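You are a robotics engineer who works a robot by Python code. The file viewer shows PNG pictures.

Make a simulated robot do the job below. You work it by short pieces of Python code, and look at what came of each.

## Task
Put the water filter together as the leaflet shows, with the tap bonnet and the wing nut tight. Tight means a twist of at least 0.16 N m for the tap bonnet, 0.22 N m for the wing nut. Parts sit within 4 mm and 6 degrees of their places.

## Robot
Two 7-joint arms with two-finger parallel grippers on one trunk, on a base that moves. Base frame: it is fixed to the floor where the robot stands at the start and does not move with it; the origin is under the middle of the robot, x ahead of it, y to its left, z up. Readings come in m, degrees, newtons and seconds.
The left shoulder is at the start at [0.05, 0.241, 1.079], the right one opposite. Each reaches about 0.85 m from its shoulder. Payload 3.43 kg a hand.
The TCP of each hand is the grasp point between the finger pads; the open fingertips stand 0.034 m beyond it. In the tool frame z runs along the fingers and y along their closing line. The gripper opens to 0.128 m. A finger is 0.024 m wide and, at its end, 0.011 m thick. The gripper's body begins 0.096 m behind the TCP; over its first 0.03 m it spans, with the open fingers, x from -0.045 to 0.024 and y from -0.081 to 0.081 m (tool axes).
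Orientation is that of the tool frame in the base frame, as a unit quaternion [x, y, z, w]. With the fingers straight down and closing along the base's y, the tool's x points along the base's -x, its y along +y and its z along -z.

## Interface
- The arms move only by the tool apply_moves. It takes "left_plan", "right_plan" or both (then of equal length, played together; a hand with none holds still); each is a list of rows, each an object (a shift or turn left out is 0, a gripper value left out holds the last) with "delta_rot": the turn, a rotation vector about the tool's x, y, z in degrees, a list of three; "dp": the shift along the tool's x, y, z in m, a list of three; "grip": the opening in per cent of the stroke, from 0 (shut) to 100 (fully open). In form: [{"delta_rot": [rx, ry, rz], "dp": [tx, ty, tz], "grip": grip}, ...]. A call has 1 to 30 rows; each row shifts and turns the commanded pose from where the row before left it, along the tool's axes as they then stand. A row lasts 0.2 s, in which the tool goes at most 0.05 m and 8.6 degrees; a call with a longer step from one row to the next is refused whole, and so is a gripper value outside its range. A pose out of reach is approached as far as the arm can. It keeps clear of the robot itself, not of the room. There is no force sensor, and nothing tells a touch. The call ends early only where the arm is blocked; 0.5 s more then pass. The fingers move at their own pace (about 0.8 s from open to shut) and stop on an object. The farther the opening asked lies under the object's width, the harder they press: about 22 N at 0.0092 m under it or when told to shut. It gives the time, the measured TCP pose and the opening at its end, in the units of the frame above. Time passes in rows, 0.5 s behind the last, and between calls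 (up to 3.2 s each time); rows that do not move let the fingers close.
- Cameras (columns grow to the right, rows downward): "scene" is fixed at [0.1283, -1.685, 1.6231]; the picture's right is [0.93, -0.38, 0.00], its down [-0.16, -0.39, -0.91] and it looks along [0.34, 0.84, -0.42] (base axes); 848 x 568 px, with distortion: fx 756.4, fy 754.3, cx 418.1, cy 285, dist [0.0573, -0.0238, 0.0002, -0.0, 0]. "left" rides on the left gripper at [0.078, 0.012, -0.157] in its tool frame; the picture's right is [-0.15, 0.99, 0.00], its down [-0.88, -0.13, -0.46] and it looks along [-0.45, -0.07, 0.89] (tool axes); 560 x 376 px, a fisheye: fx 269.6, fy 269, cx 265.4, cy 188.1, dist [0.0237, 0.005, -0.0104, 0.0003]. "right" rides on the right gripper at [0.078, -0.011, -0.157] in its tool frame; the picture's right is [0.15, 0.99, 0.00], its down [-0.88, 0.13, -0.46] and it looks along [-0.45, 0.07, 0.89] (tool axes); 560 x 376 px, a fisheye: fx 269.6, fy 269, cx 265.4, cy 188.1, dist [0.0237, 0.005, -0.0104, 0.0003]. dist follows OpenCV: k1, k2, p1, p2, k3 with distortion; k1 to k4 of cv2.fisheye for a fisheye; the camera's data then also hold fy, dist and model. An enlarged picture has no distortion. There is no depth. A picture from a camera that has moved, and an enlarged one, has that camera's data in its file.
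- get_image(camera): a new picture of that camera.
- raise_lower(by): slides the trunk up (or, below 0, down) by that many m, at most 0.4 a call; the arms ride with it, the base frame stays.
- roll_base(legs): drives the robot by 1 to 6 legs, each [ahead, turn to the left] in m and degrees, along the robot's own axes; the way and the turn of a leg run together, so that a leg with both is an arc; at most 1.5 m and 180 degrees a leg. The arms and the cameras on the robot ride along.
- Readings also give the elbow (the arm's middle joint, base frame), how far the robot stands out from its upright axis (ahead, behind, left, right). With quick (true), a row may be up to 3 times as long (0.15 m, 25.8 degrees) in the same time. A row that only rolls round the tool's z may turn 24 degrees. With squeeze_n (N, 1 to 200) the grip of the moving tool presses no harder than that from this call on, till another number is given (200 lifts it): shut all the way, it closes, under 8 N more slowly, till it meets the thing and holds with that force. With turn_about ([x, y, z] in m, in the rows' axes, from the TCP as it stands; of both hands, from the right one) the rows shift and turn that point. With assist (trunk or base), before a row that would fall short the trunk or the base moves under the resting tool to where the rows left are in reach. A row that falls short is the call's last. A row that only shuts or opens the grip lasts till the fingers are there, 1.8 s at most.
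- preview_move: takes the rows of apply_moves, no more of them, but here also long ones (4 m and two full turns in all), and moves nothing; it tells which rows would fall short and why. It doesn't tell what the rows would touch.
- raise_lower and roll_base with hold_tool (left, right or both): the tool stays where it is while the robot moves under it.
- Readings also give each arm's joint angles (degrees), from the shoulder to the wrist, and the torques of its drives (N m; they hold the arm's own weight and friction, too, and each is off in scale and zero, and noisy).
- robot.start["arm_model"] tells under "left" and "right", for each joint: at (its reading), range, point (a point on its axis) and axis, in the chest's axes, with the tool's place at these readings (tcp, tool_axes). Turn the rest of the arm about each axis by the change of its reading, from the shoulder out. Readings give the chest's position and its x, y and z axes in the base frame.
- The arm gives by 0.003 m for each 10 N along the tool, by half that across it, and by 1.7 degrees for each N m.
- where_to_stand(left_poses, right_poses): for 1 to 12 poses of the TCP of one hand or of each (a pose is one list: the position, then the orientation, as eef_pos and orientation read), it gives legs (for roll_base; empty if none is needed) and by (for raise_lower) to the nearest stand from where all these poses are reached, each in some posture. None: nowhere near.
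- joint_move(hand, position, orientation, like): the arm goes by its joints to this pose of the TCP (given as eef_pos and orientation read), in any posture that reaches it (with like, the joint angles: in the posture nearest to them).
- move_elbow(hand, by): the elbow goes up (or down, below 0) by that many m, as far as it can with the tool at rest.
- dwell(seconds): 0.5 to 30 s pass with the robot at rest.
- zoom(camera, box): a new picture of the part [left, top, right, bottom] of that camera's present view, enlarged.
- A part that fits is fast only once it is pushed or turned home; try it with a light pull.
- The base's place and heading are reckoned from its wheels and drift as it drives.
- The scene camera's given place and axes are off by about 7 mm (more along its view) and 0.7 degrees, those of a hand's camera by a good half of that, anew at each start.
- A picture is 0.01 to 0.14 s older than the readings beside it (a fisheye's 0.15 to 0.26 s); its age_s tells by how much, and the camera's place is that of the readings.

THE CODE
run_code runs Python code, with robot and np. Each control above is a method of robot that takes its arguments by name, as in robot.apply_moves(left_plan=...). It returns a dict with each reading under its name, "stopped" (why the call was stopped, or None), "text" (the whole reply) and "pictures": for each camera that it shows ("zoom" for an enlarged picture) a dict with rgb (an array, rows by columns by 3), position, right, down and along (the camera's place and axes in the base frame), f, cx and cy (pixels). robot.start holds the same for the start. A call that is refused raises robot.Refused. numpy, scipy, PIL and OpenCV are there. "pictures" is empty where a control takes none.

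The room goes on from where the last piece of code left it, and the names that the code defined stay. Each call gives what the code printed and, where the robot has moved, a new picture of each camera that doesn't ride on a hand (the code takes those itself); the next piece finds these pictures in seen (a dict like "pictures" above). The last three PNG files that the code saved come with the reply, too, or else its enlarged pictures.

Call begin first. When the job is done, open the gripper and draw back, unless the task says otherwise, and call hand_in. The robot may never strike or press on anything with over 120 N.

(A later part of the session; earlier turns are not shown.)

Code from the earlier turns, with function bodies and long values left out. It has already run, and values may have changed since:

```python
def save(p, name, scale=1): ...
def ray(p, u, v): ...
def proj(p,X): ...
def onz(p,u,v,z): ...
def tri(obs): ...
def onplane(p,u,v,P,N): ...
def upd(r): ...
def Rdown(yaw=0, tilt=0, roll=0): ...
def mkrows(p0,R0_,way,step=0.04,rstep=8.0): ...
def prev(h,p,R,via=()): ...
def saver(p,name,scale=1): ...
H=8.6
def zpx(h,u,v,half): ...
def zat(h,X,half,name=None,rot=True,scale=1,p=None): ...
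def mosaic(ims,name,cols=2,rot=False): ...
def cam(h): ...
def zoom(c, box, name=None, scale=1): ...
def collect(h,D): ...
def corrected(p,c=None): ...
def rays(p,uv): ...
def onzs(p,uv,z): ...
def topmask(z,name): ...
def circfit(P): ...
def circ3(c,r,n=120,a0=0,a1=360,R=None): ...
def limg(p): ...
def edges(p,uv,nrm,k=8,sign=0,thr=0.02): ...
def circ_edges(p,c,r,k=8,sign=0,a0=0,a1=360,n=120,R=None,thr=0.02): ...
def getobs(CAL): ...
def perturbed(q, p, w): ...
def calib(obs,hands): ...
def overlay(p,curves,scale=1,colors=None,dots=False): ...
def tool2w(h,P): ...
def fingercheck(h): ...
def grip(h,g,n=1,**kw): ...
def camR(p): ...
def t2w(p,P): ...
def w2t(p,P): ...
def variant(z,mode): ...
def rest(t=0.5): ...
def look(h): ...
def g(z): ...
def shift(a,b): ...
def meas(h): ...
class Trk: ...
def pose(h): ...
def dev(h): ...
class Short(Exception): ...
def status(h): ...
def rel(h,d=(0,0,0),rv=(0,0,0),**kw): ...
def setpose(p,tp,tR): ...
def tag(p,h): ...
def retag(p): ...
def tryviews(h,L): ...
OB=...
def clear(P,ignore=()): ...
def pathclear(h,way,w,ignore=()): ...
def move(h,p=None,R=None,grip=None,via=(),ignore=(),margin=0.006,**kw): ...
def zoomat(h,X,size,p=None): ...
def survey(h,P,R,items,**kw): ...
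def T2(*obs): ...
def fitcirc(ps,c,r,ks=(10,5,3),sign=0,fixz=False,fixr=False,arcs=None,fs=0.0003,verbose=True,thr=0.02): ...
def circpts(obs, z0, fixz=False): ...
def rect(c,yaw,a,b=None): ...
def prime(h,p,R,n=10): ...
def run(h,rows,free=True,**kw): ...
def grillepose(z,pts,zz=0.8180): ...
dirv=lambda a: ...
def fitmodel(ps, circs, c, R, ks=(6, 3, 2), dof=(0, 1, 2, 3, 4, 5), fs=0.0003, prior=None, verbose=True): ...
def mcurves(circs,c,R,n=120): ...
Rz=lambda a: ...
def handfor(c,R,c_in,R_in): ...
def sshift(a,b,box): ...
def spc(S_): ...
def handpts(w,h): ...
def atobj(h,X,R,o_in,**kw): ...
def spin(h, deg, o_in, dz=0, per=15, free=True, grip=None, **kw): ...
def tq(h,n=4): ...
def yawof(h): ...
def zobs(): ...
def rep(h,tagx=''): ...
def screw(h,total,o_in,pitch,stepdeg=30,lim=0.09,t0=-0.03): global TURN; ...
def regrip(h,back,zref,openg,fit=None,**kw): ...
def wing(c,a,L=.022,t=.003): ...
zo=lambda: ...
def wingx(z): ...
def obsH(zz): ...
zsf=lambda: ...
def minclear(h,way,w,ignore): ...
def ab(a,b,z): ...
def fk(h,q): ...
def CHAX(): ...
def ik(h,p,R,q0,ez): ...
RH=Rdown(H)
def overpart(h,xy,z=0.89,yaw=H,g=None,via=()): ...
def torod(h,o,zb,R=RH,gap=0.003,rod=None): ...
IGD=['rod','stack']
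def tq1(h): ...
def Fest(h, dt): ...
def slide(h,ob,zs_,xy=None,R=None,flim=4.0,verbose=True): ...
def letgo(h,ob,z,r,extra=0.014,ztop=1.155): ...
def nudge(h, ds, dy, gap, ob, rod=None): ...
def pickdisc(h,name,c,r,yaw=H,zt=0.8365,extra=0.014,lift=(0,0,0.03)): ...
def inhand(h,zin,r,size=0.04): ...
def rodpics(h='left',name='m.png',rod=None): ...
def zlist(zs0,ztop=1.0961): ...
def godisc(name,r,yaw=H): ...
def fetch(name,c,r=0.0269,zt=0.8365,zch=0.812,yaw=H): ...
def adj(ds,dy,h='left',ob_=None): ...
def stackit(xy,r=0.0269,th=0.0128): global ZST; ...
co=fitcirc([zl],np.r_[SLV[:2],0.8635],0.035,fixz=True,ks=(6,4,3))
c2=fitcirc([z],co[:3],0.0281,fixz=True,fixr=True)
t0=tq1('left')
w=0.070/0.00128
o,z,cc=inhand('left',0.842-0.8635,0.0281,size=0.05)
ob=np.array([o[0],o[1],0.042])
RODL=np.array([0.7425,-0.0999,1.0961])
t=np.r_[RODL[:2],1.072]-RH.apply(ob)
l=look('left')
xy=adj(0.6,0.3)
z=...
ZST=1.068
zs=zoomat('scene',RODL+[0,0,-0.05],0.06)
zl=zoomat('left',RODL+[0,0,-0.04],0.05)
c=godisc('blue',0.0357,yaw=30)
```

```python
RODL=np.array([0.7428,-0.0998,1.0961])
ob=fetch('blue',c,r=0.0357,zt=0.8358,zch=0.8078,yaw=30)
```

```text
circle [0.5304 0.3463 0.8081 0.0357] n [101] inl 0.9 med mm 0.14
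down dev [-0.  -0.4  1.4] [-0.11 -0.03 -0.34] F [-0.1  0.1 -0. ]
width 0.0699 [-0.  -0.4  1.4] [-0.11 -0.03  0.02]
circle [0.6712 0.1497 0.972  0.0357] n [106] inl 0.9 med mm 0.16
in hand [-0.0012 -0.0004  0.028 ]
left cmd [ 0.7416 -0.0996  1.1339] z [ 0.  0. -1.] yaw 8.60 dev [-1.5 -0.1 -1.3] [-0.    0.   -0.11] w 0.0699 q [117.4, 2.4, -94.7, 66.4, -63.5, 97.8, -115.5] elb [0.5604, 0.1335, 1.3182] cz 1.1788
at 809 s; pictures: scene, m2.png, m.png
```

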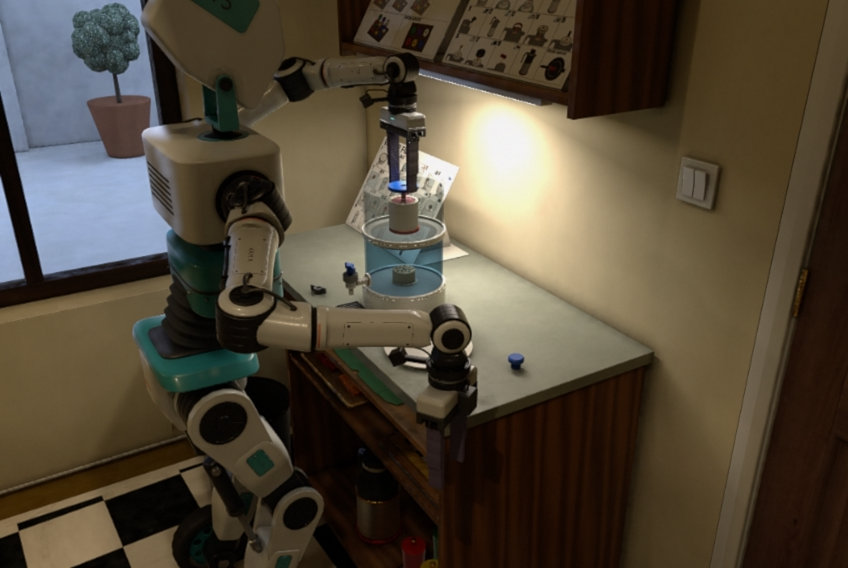

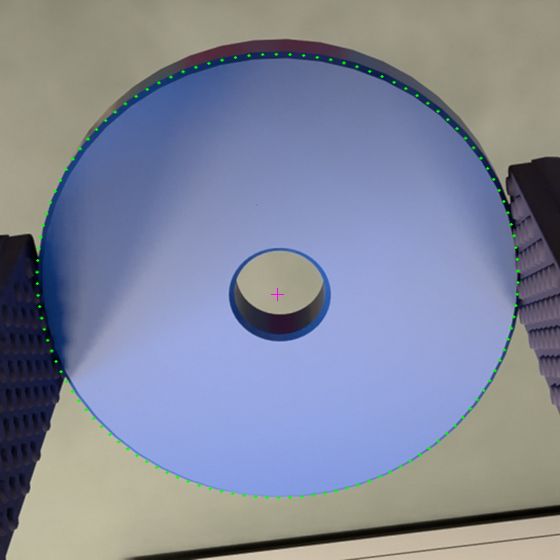

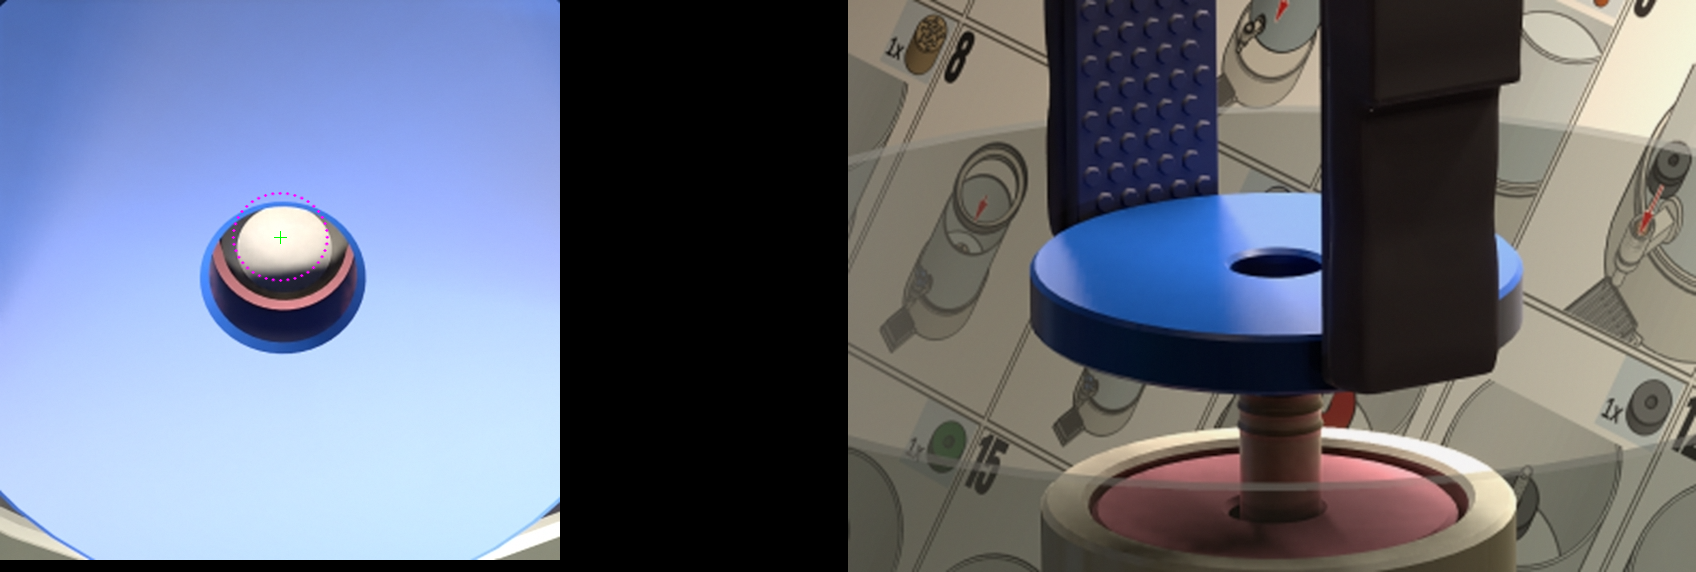

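```python
stackit(adj(0.4,0.1),r=0.0357,th=0.0085)
WN=np.array([0.56,0.036,0.81])
move('left',[0.575,0.045,0.885],Rdown(H),via=[(np.array([0.66,0.12,1.155]),RH),(np.array([0.59,0.09,1.0]),RH)],grip=55)
l=look('left'); za=zoomat('left',WN,0.035,l); zs=zoomat('scene',WN,0.03)
move('left',[0.565,0.065,0.885],Rdown(-35))
l2=look('left'); zb=zoomat('left',WN,0.035,l2)
mosaic([za,zb,l],'m2.png',3); save(zs,'s2.png')
```

```text
1.0951 dev [ 0.7 -1.4 -0.7] F [-0.4  0.1 -0.2]
1.0921 dev [-0.4 -1.6 -1.3] F [ 0.3 -0.3  0.2]
1.0881 dev [ 0.1 -2.   1.3] F [-0.1  0.4  0.3]
1.074 dev [-0.6 -2.1 -0.7] F [ 0.3 -0.1 -0.2]
1.071 dev [ 0.3 -1.1  0.8] F [-0.3  0.  -0.3]
1.069 dev [ 0.3 -0.5  2.8] F [-0.1 -0.2  2.7]
1.0675 dev [ 0.3 -0.5  4.3] F [-0.1  0.7  6.3]
touch at 1.0675000000000001
stack top 1.0778
left cmd [0.575 0.045 0.885] z [-0.  0. -1.] yaw 8.60 dev [-1.8  0.6 -0.6] [-0.   -0.    0.01] w 0.0712 q [97.7, 40.9, -111.3, 129.1, -95.9, 73.7, -92.3] elb [0.502, 0.3237, 1.2072] cz 1.1797
left cmd [0.565 0.065 0.885] z [-0. -0. -1.] yaw -35.01 dev [-0.7  1.1  0.7] [-0.07  0.14 -0.16] w 0.0712 q [100.0, 45.5, -113.7, 131.5, -95.5, 73.0, -138.5] elb [0.4801, 0.34, 1.2092] cz 1.1762
at 823 s; pictures: scene, m.png, m2.png, s2.png
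```

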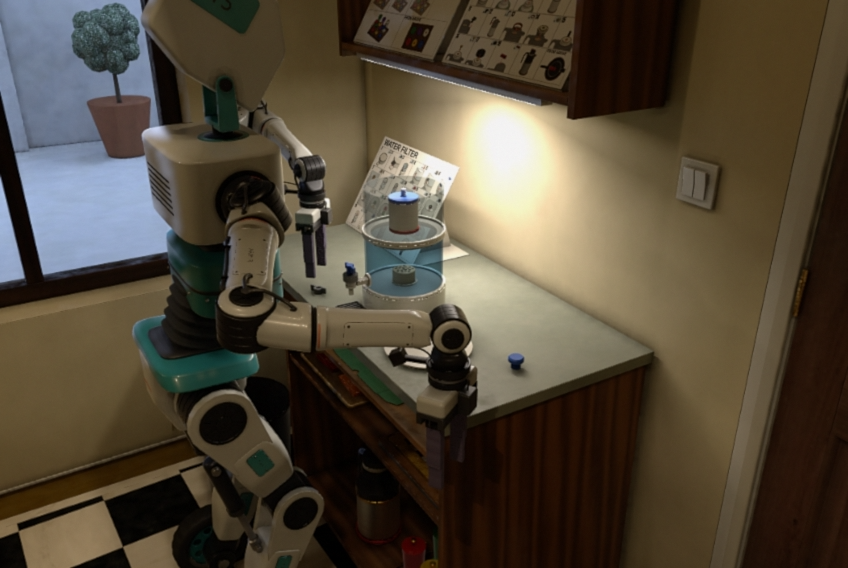

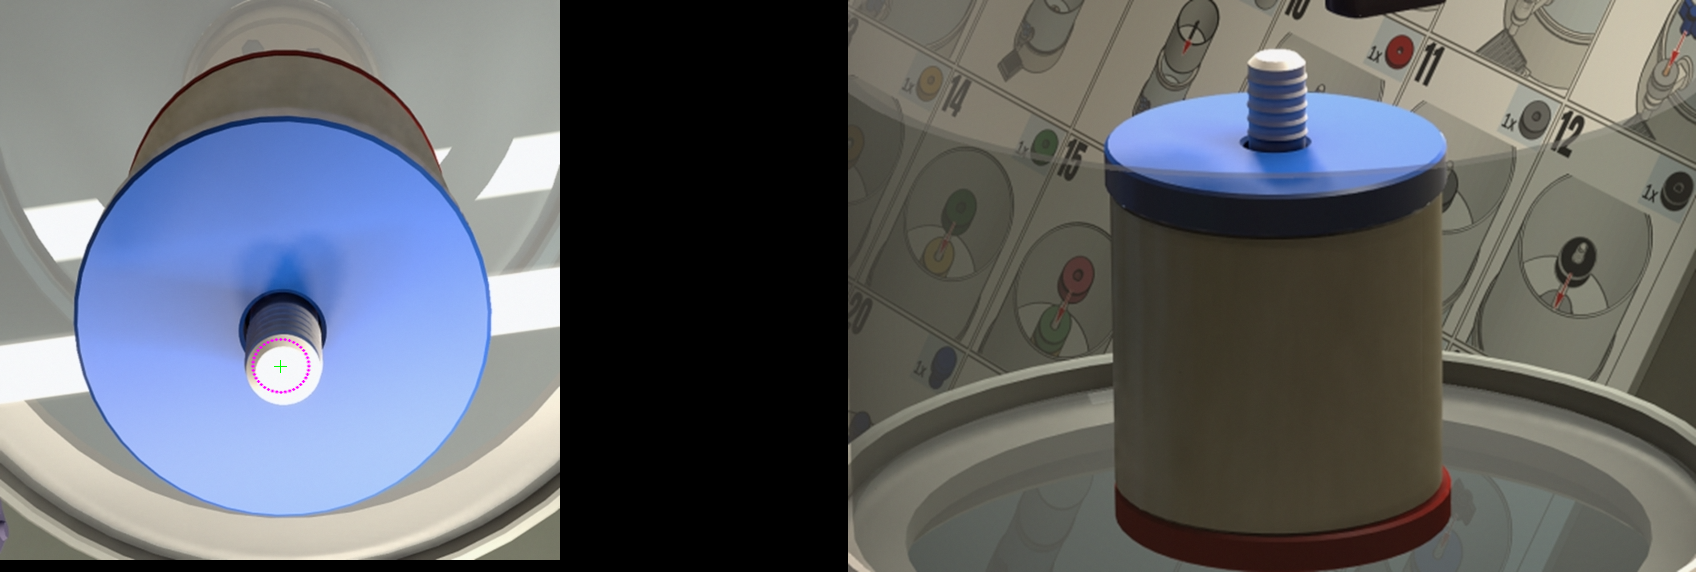

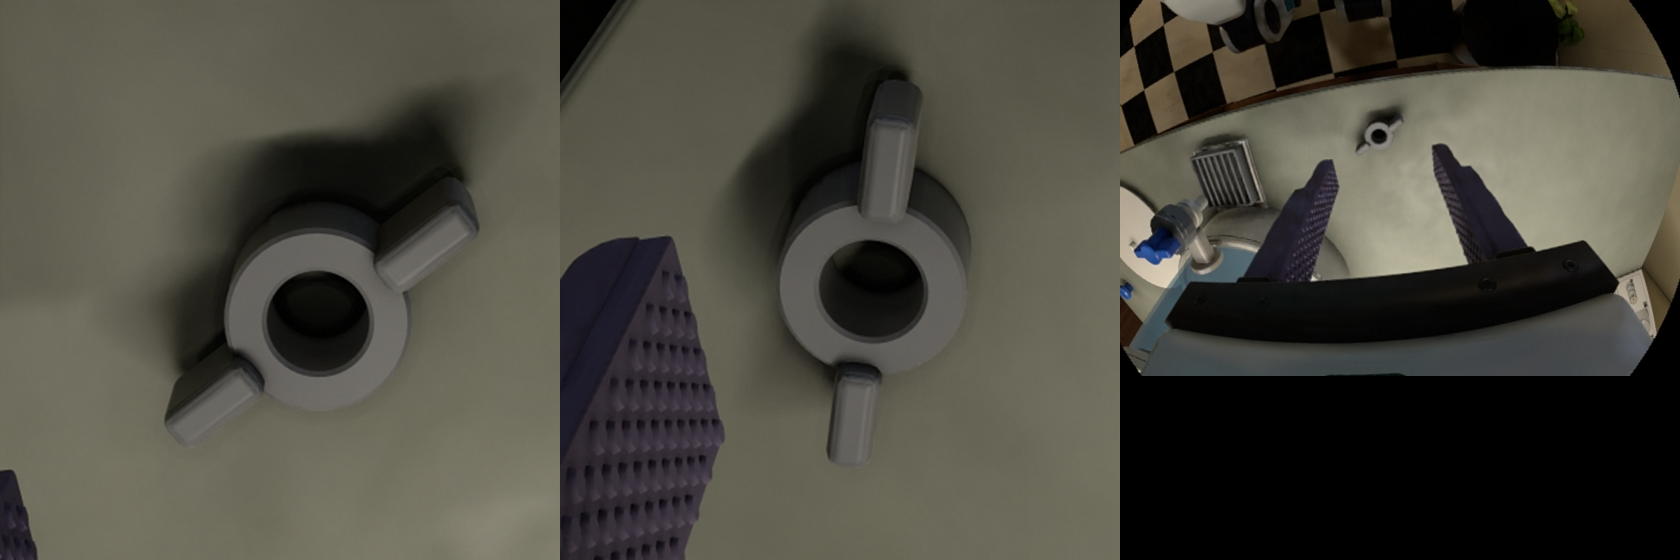

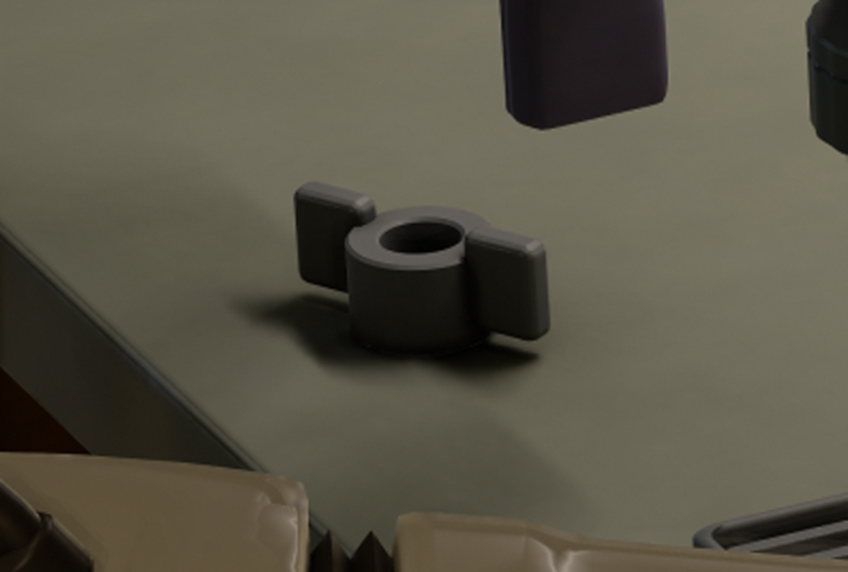

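```python
ZST=1.0785; OB['stack'][4]=ZST
X,e=T2((za,318,323),(zb,313,290),(zs,420,237)); print(X,e)
hub=fitcirc([zb],X,0.0113,fixz=True,ks=(8,4,3),arcs=[[(20,90),(200,270)]])
hole=fitcirc([zb],X,0.0064,fixz=True,ks=(6,4,3))
A=onz(corrected(zb),335,125,0.818); B=onz(corrected(zb),290,460,0.818); print(A,B,np.linalg.norm(A-B),(A+B)/2)
wy=np.degrees(np.arctan2(*(B-A)[[1,0]])); print('wing dir',wy)
A2=onz(corrected(za),466,214,0.818); B2=onz(corrected(za),178,432,0.818); print(np.degrees(np.arctan2(*(B2-A2)[[1,0]])))
mosaic([overlay(zb,[circ3(hub[:3],hub[3]),circ3(hole[:3],hole[3]),circ3(np.r_[hub[:2],0.8],hub[3])]),overlay(zs,[circ3(hub[:3],hub[3]),circ3(np.r_[hub[:2],0.8],hub[3]),A,B])],'m.png')
```

```text
[0.5616 0.0404 0.8158] [0.0008, 0.0005, 0.0004]
circle [0.5613 0.04   0.8158 0.0118] n [46] inl 1.0 med mm 0.1
circle [0.5613 0.04   0.8158 0.0068] n [95] inl 0.89 med mm 0.13
[0.5479 0.058  0.818 ] [0.5752 0.0215 0.818 ] 0.04556020050659902 [0.5615 0.0397 0.818 ]
wing dir -53.19193972548168
-52.62384936625764
at 823 s; pictures: m.png
```

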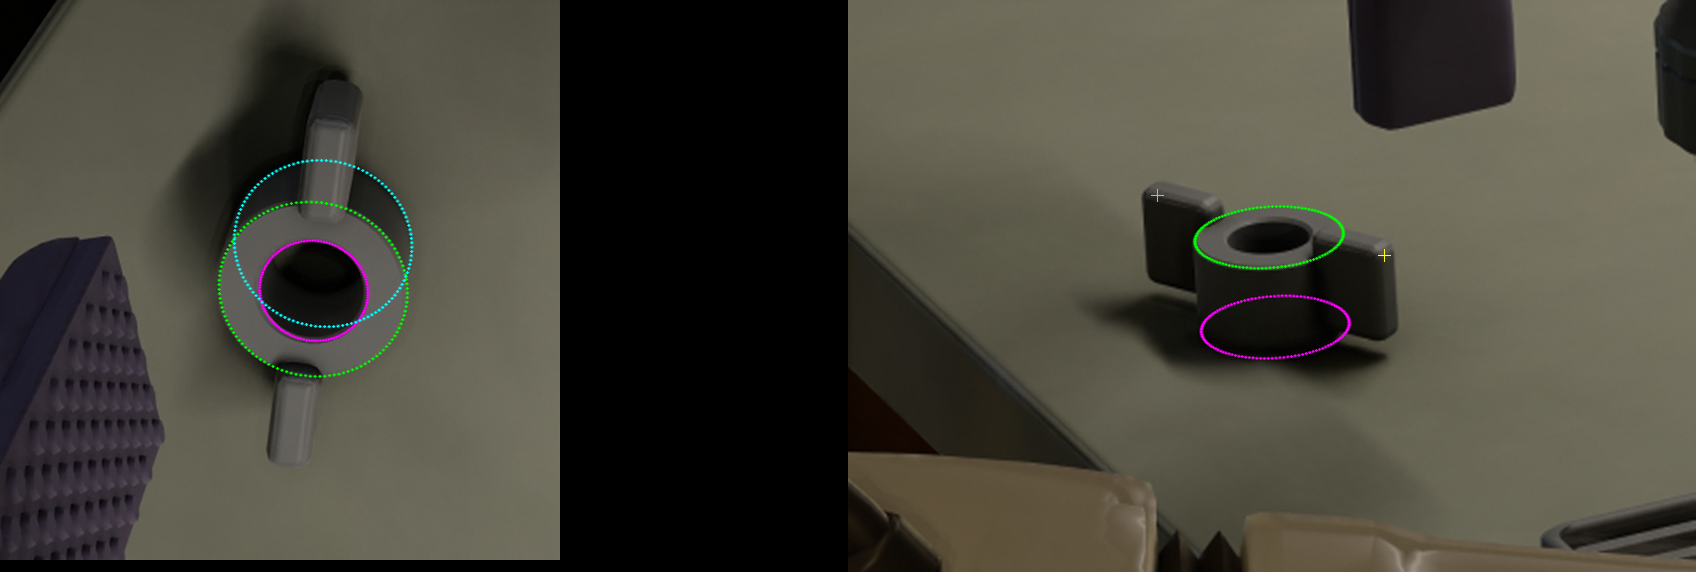

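```python
RW=Rdown(-53)
move('left',np.r_[hub[:2],0.858],RW,grip=30,ignore=['wing'],step=0.015)
z=zoomat('left',hub[:3],0.03); c2=fitcirc([z],np.r_[hub[:2],0.815],0.0068,fixz=True,fixr=True,ks=(14,6,3))
assert np.linalg.norm(c2[:2]-hub[:2])<0.003
t0=tq1('left'); move('left',np.r_[c2[:2],0.8375],RW,ignore=['wing','table'],step=0.008,quiet=True); print(Fest('left',tq1('left')-t0).round(1))
z0=zoomat('left',hub[:3],0.03)
w=0.0236/0.00128
robot.apply_moves(left_plan=[{'grip':float(x)} for x in (w+6,w+3,w,w-3,w-6)]); print(grip('left',0,2))
OB.pop('wing')
move('left',[0.66,0.13,1.0],RH,via=[(np.r_[c2[:2],0.87],RW),(np.array([0.58,0.09,0.92]),RW)],quiet=True,ignore=['table'])
o,z1,cc=inhand('left',0.8375-0.815,0.0068,size=0.03)
zs=zoomat('scene',cc[:3],0.03)
mosaic([overlay(z,[circ3(c2[:3],c2[3])]),z0,overlay(z1,[circ3(cc[:3],cc[3]),circ3(cc[:3],0.0118),cc[:3]])],'m.png',3); save(zs,'s2.png')
```

```text
left cmd [0.5613 0.04   0.858 ] z [-0.  0. -1.] yaw -53.00 dev [-1.  -0.5 -1. ] [ 0.15  0.3  -0.33] w 0.039 q [96.8, 38.5, -116.3, 129.8, -100.0, 69.9, -150.3] elb [0.512, 0.3152, 1.2005] cz 1.1786
circle [0.561  0.0391 0.815  0.0068] n [98] inl 0.99 med mm 0.07
[-0.8  0.8  1. ]
0.023
circle [0.66   0.1295 0.9775 0.0068] n [106] inl 0.96 med mm 0.11
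in hand [ 0.0001 -0.0005  0.0225]
at 831 s; pictures: scene, m.png, s2.png
```

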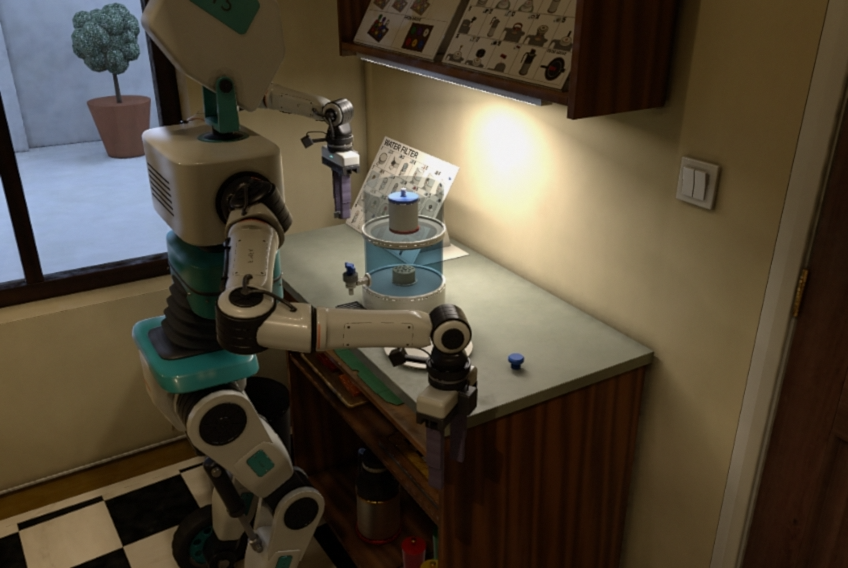

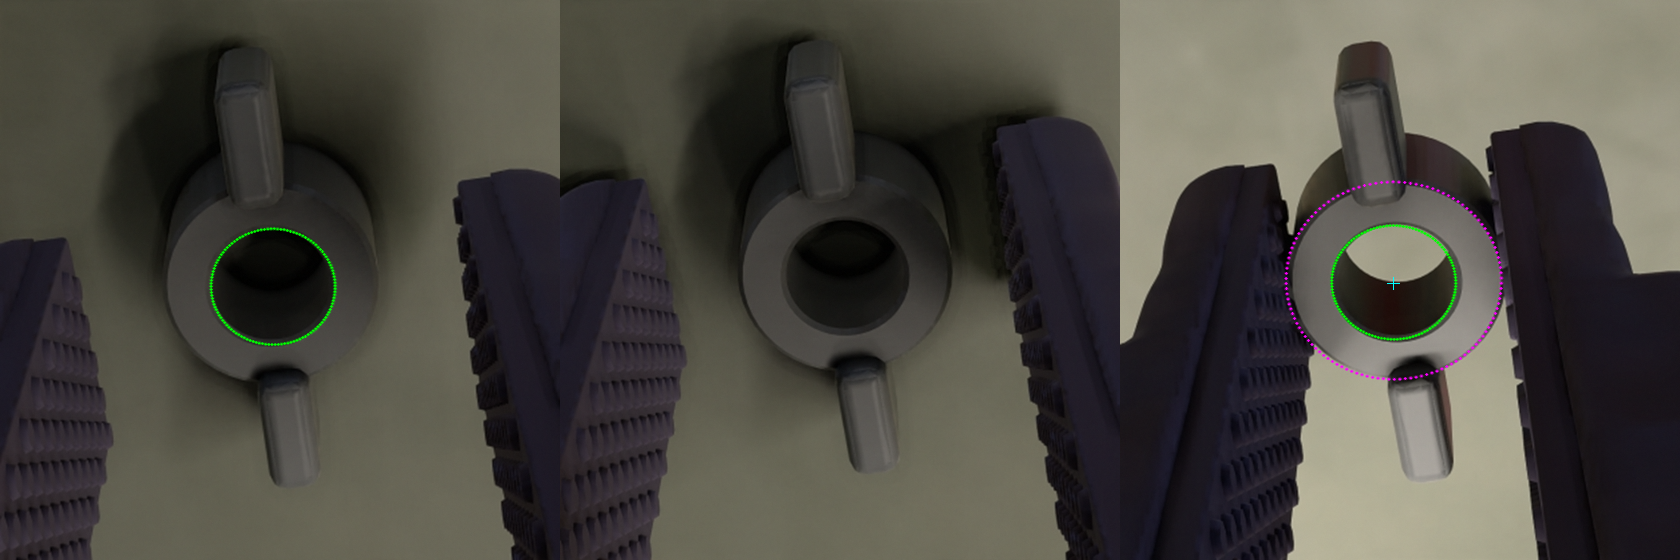

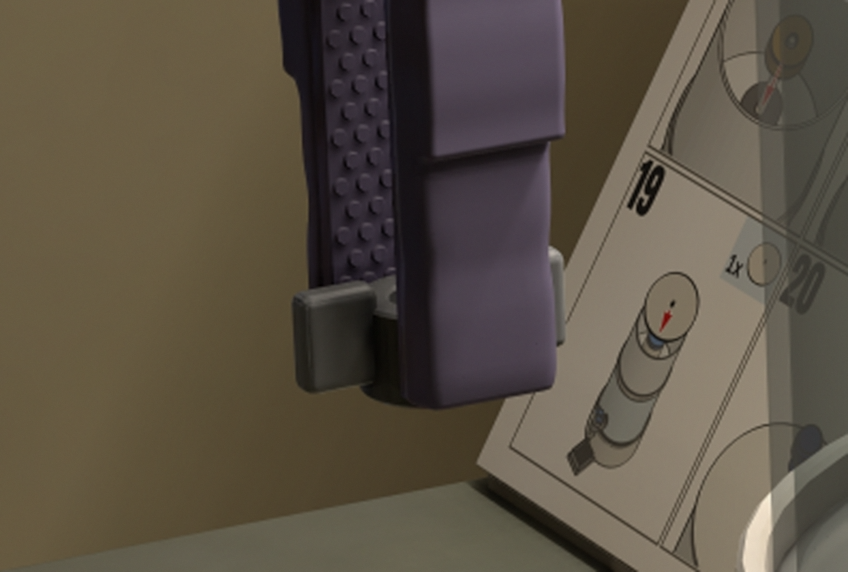

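```python
o=np.array([0.0001,-0.0002,0.0225]); RODL=np.array([0.7430,-0.0996,1.0961])
ob=torod('left',o,0.0375,gap=0.002)
zl,zs=rodpics()
SBOX=[330,170,470,310]
REF=zoom('scene',[325,190,475,290]); save(REF,'s2.png')
```

```text
left cmd [ 0.7431 -0.0994  1.1356] z [ 0.  0. -1.] yaw 8.60 dev [-0.3 -1.6 -0.5] [ 0.12 -0.11 -0.11] w 0.023 q [120.8, 1.6, -99.9, 65.4, -58.6, 95.3, -117.7] elb [0.5532, 0.1272, 1.335] cz 1.1772
at 834 s; pictures: scene, m.png, s2.png
```

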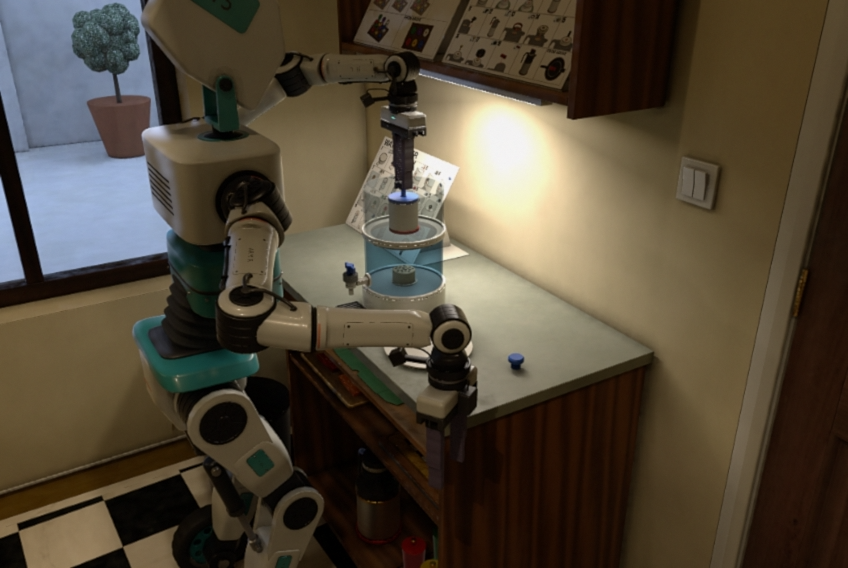

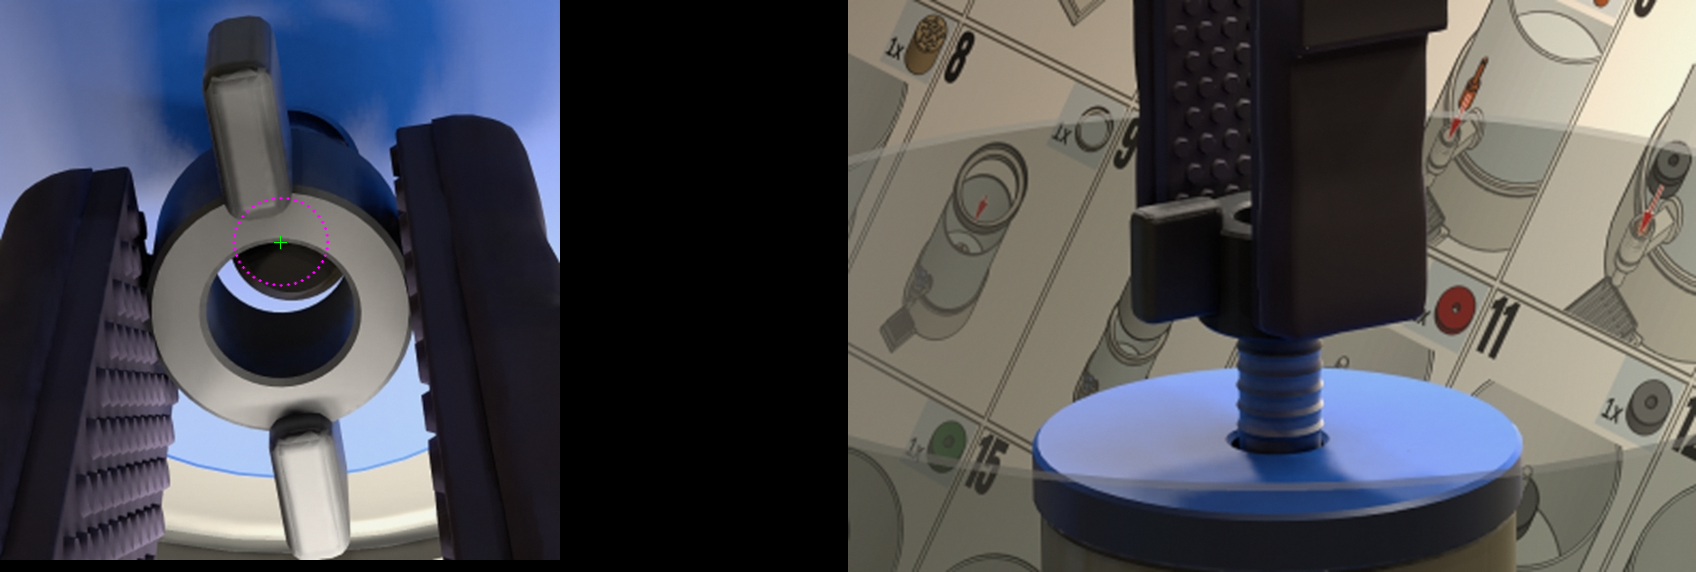

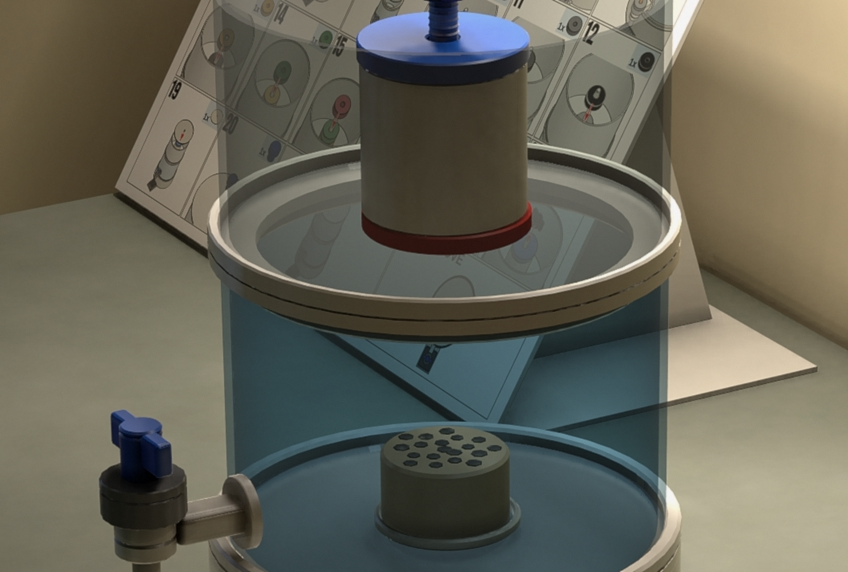

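```python
X=nudge('left',0,0.9,0.001,ob); print(X)
zl,zs=rodpics(name='m2.png')
z=slide('left',ob,[1.095,1.0935,1.092,1.0905,1.089,1.0875,1.086,1.0845,1.083,1.0815,1.08],xy=X[:2],flim=2.5)
zl,zs=rodpics()
```

```text
[ 0.7434 -0.0987  1.0971]
1.095 dev [ 0.3 -1.1 -0.1] F [-0.1  0.4  0.8]
1.0935 dev [-0.1 -1.1 -0.1] F [-0.5 -0.2  0.8]
1.092 dev [ 0.7 -3.  -0. ] F [ 0.3  0.  -0.7]
1.0905 dev [-0.6 -0.6 -0. ] F [-0.  -0.   0.3]
1.089 dev [-0.4 -0.5 -1.2] F [-0.1  0.1  0. ]
1.0875 dev [-0.1 -0.3  1.4] F [-0.   0.1  2. ]
1.086 dev [-0.1 -0.3  2.9] F [0.1 0.4 4.2]
touch at 1.086
at 839 s; pictures: scene, m2.png, m.png
```

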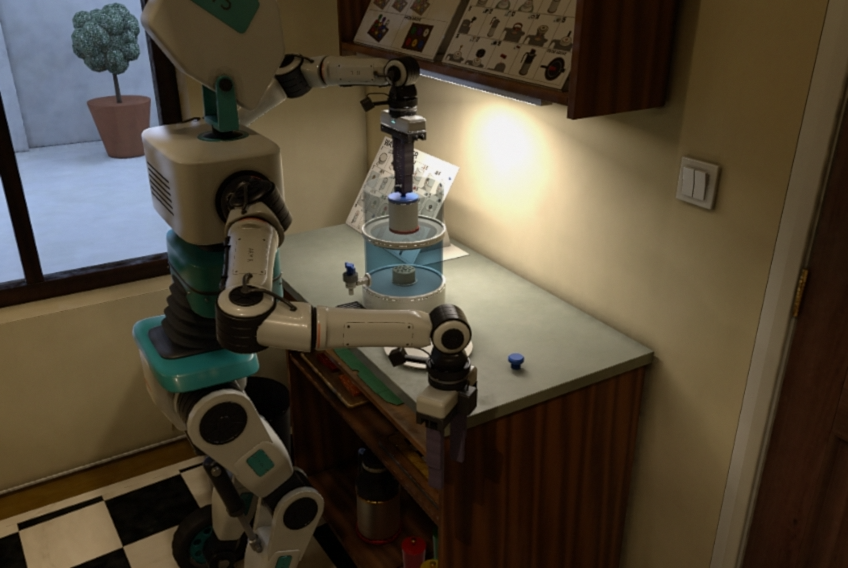

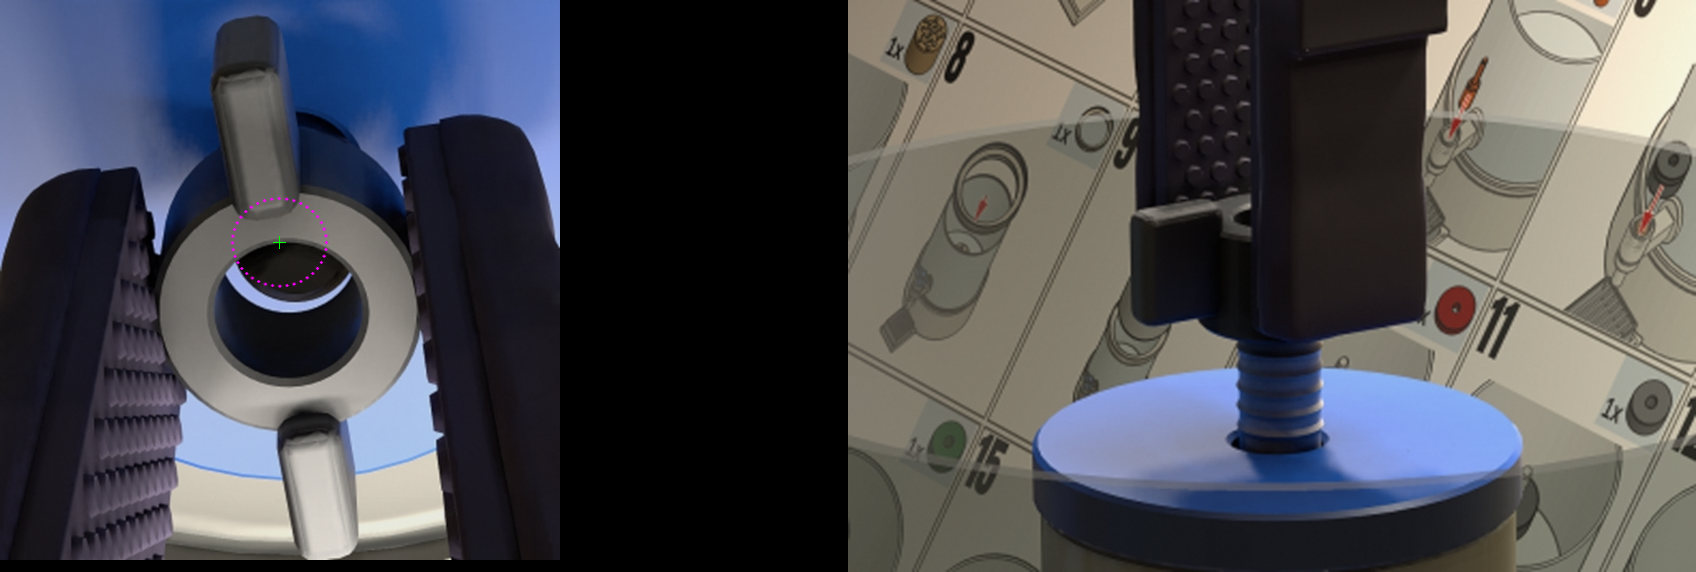

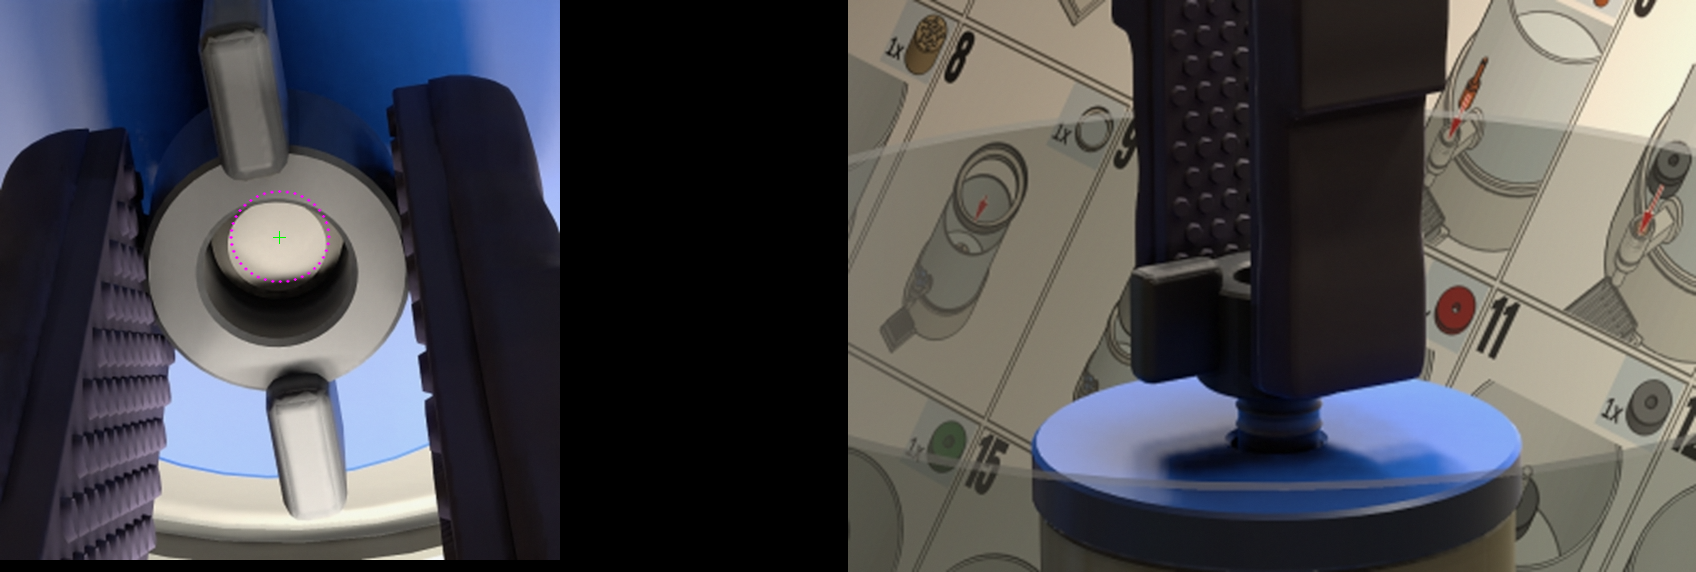

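```python
AXN=X[:2].copy(); ZN=1.0865; TURN=0; PITCH=0.003
def yw(h): R=pose(h)[1]; v=R.apply([0,1,0]); return np.degrees(np.arctan2(-v[0],v[1]))
def nturn(total,stepdeg=30,lim=0.10,per=10):
    global TURN,ZN
    done=0
    while done<total-1e-6:
        d=min(stepdeg,total-done); spin('left',d,ob,dz=PITCH*d/360,per=per,free=False); done+=d; TURN+=d; ZN-=PITCH*d/360
        t=tq1('left'); F=Fest('left',t-TB)
        print(TURN,'yaw %.0f'%yw('left'),'t7 %.2f'%t[6],'F',F.round(1),'dev',*dev('left'))
        if np.hypot(F[0],F[1])>6 or abs(F[2])>12: print('force'); return True
        if abs(t[6]+0.03)>lim*0.8:
            t7=tq('left',2)[:,6].mean()
            if abs(t7+0.03)>lim: print('torque rising',t7); return True
    return False
TB=tq1('left')+0  # provisional, with about 5 N of push in it
atobj('left',np.r_[AXN,ZN],pose('left')[1],ob,free=False,quiet=True,ignore=IGD,check=False)
print(nturn(48,16))
zl,zs=rodpics()
```

```text
16 yaw -7 t7 -0.09 F [ 0.1  0.2 -0.4] dev [-0.1 -0.4  2.4] [ 0.08 -0.24  0.08]
32 yaw -23 t7 -0.07 F [ 0.3  0.5 -0.6] dev [-0.2 -0.4  2.5] [-0.06 -0.22  0.1 ]
48 yaw -39 t7 -0.08 F [-0.2  0.3 -0.5] dev [-0.4 -0.4  2.4] [-0.13 -0.31  0.05]
False
at 842 s; pictures: scene, m.png
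```

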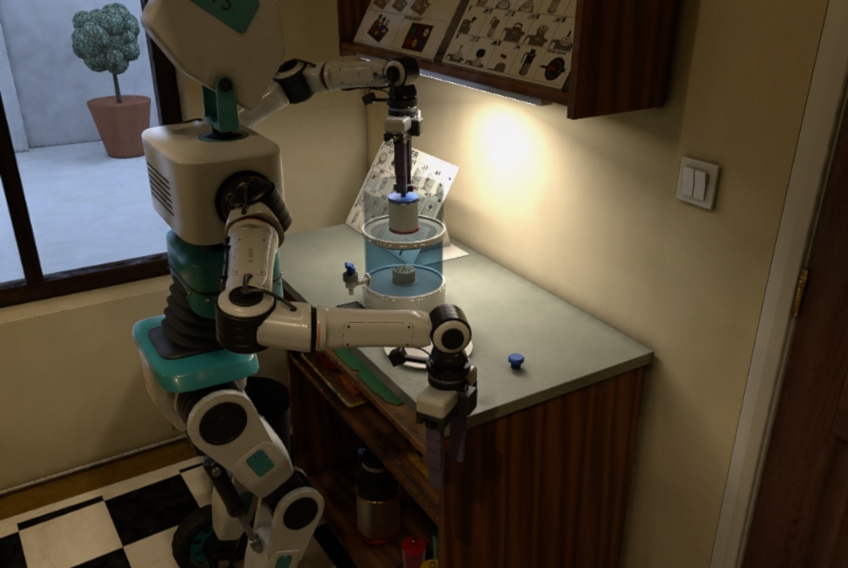

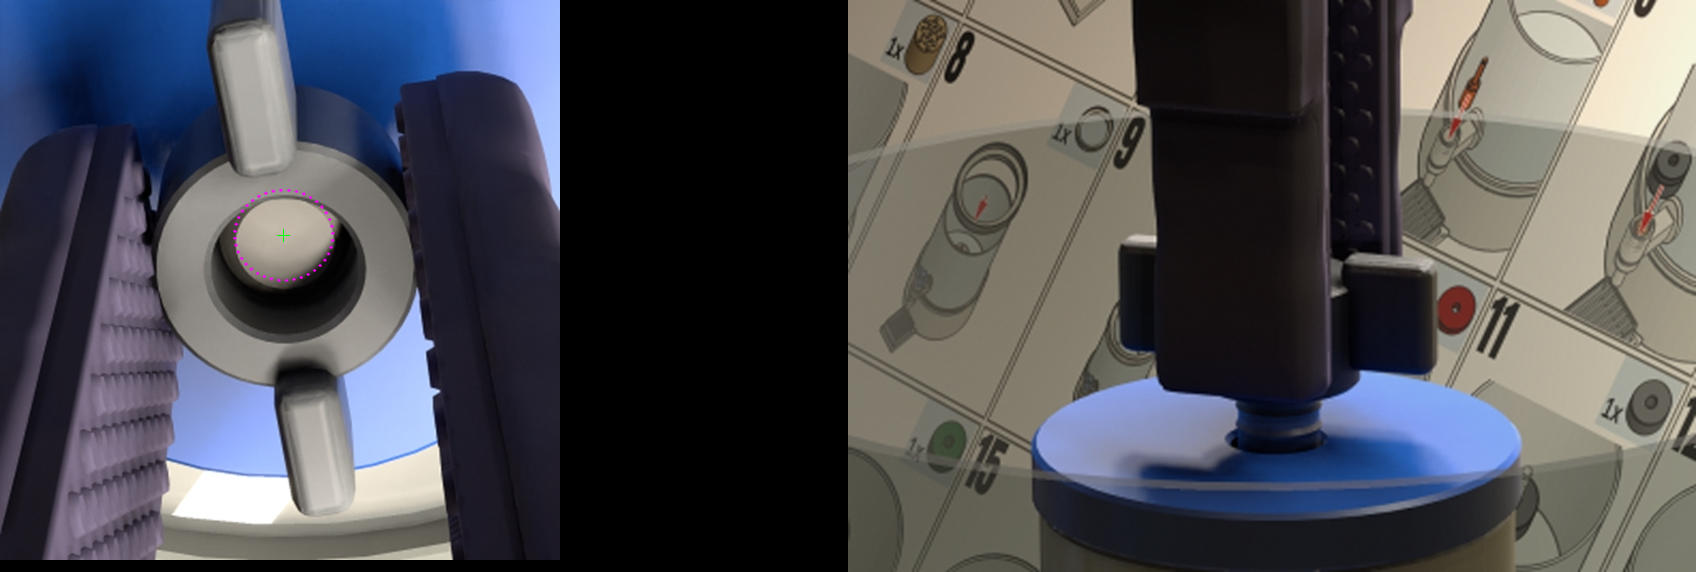

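```python
def nback(deg=180,up=0.0018):
    global TB
    R=pose('left')[1]
    atobj('left',np.r_[AXN,ZN+up],R,ob,free=False,quiet=True,ignore=IGD,check=False)
    robot.apply_moves(left_plan=[{'grip':float(x)} for x in (14,18,24)]); grip('left',47)
    atobj('left',np.r_[AXN,ZN+up+0.004],R,ob,free=False,quiet=True,ignore=IGD,check=False)
    spin('left',-deg,ob,per=20,free=False)
    atobj('left',np.r_[AXN,ZN+up],pose('left')[1],ob,free=False,quiet=True,ignore=IGD,check=False)
    TB=tq('left',2).mean(0)
def ngrip():
    robot.apply_moves(left_plan=[{'grip':float(x)} for x in (30,24,21,18,15,12)]); w=grip('left',0,2)
    print('grip',w,'F',Fest('left',tq1('left')-TB).round(1),'t7',tq1('left')[6])
print({k:round(v*1000) for k,v in minclear('left',[(pose('left')[0],Rdown(y)) for y in (-39,50,141)],0.06,['rod','stack']).items() if v<0.05})
nback(180); status('left')
zl,zs=rodpics()
z=zoomat('left',RODL,0.04); c2=fitcirc([z],np.r_[AXN,ZN+0.0018+0.015],0.0118,fixz=True,fixr=True,ks=(12,6,3)); print(w2t(z,c2[:3]))
save(overlay(z,[circ3(c2[:3],c2[3])]),'m2.png') if False else mosaic([overlay(z,[circ3(c2[:3],c2[3])])],'m2.png',1)
```

```text
{'upper': 45, 'cabinet': 5}
CLEARANCE {'cabinet': 0.0057}
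Traceback (most recent call last):
  File "code152", line 14, in <module>
    nback(180); status('left')
    ~~~~~^^^^^
  File "code152", line 8, in nback
    atobj('left',np.r_[AXN,ZN+up],pose('left')[1],ob,free=False,quiet=True,ignore=IGD,check=False)
    ~~~~~^^^^^^^^^^^^^^^^^^^^^^^^^^^^^^^^^^^^^^^^^^^^^^^^^^^^^^^^^^^^^^^^^^^^^^^^^^^^^^^^^^^^^^^^^
  File "code68", line 2, in atobj
    def atobj(h,X,R,o_in,**kw): return move(h,np.array(X)-R.apply(o_in),R,**kw)
                                       ~~~~^^^^^^^^^^^^^^^^^^^^^^^^^^^^^^^^^^^^
  File "code27", line 45, in move
    if bad: print('CLEARANCE',bad); raise Short()
                                    ^^^^^^^^^^^^^
Short
at 848 s; pictures: scene
```

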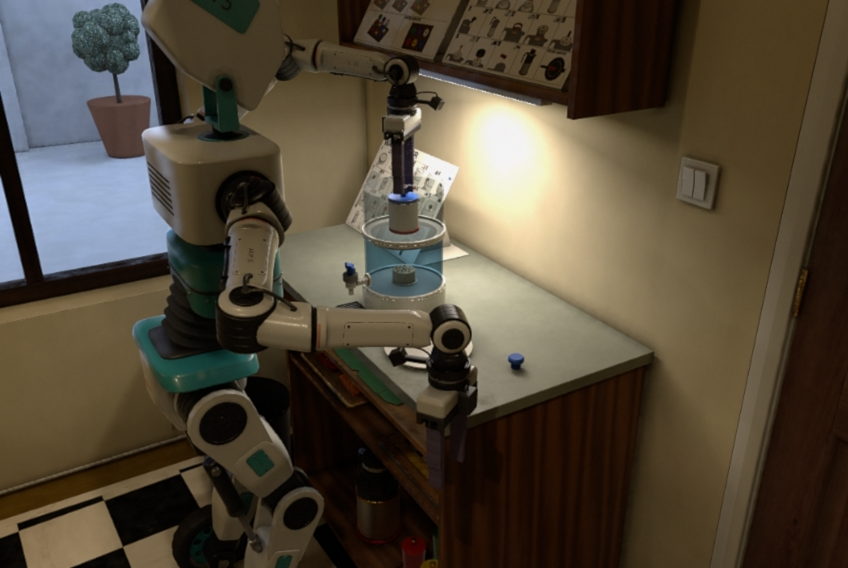

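```python
def nto(z): atobj('left',np.r_[AXN,z],pose('left')[1],ob,free=False,quiet=True,ignore=IGD,check=False,margin=0.001)
def nback(deg=180,up=0.0018):
    global TB
    nto(ZN+up)
    robot.apply_moves(left_plan=[{'grip':float(x)} for x in (14,18,24)]); grip('left',47)
    nto(ZN+up+0.004); spin('left',-deg,ob,per=20,free=False); nto(ZN+up)
    TB=tq('left',2).mean(0)
nto(ZN+0.0018); TB=tq('left',2).mean(0); status('left')
z=zoomat('left',RODL,0.04); c2=fitcirc([z],np.r_[AXN,ZN+0.0018+0.015],0.0118,fixz=True,fixr=True,ks=(12,6,3)); print(w2t(z,c2[:3]))
zs=zoomat('scene',RODL+[0,0,0.005],0.03)
mosaic([overlay(z,[circ3(c2[:3],c2[3])]),zs],'m.png')
```

```text
left cmd [ 0.7432 -0.0988  1.1254] z [-0. -0. -1.] yaw 140.58 dev [-1.3 -2.3  0.5] [ 0.02 -0.01  0.05] w 0.0603 q [131.6, -2.2, -119.6, 66.9, -39.9, 84.3, 6.7] elb [0.5263, 0.1046, 1.3753] cz 1.1767
circle [ 0.7424 -0.0999  1.1029  0.0118] n [99] inl 0.96 med mm 0.06
[-0.0007 -0.0013  0.0226]
at 850 s; pictures: scene, m.png
```

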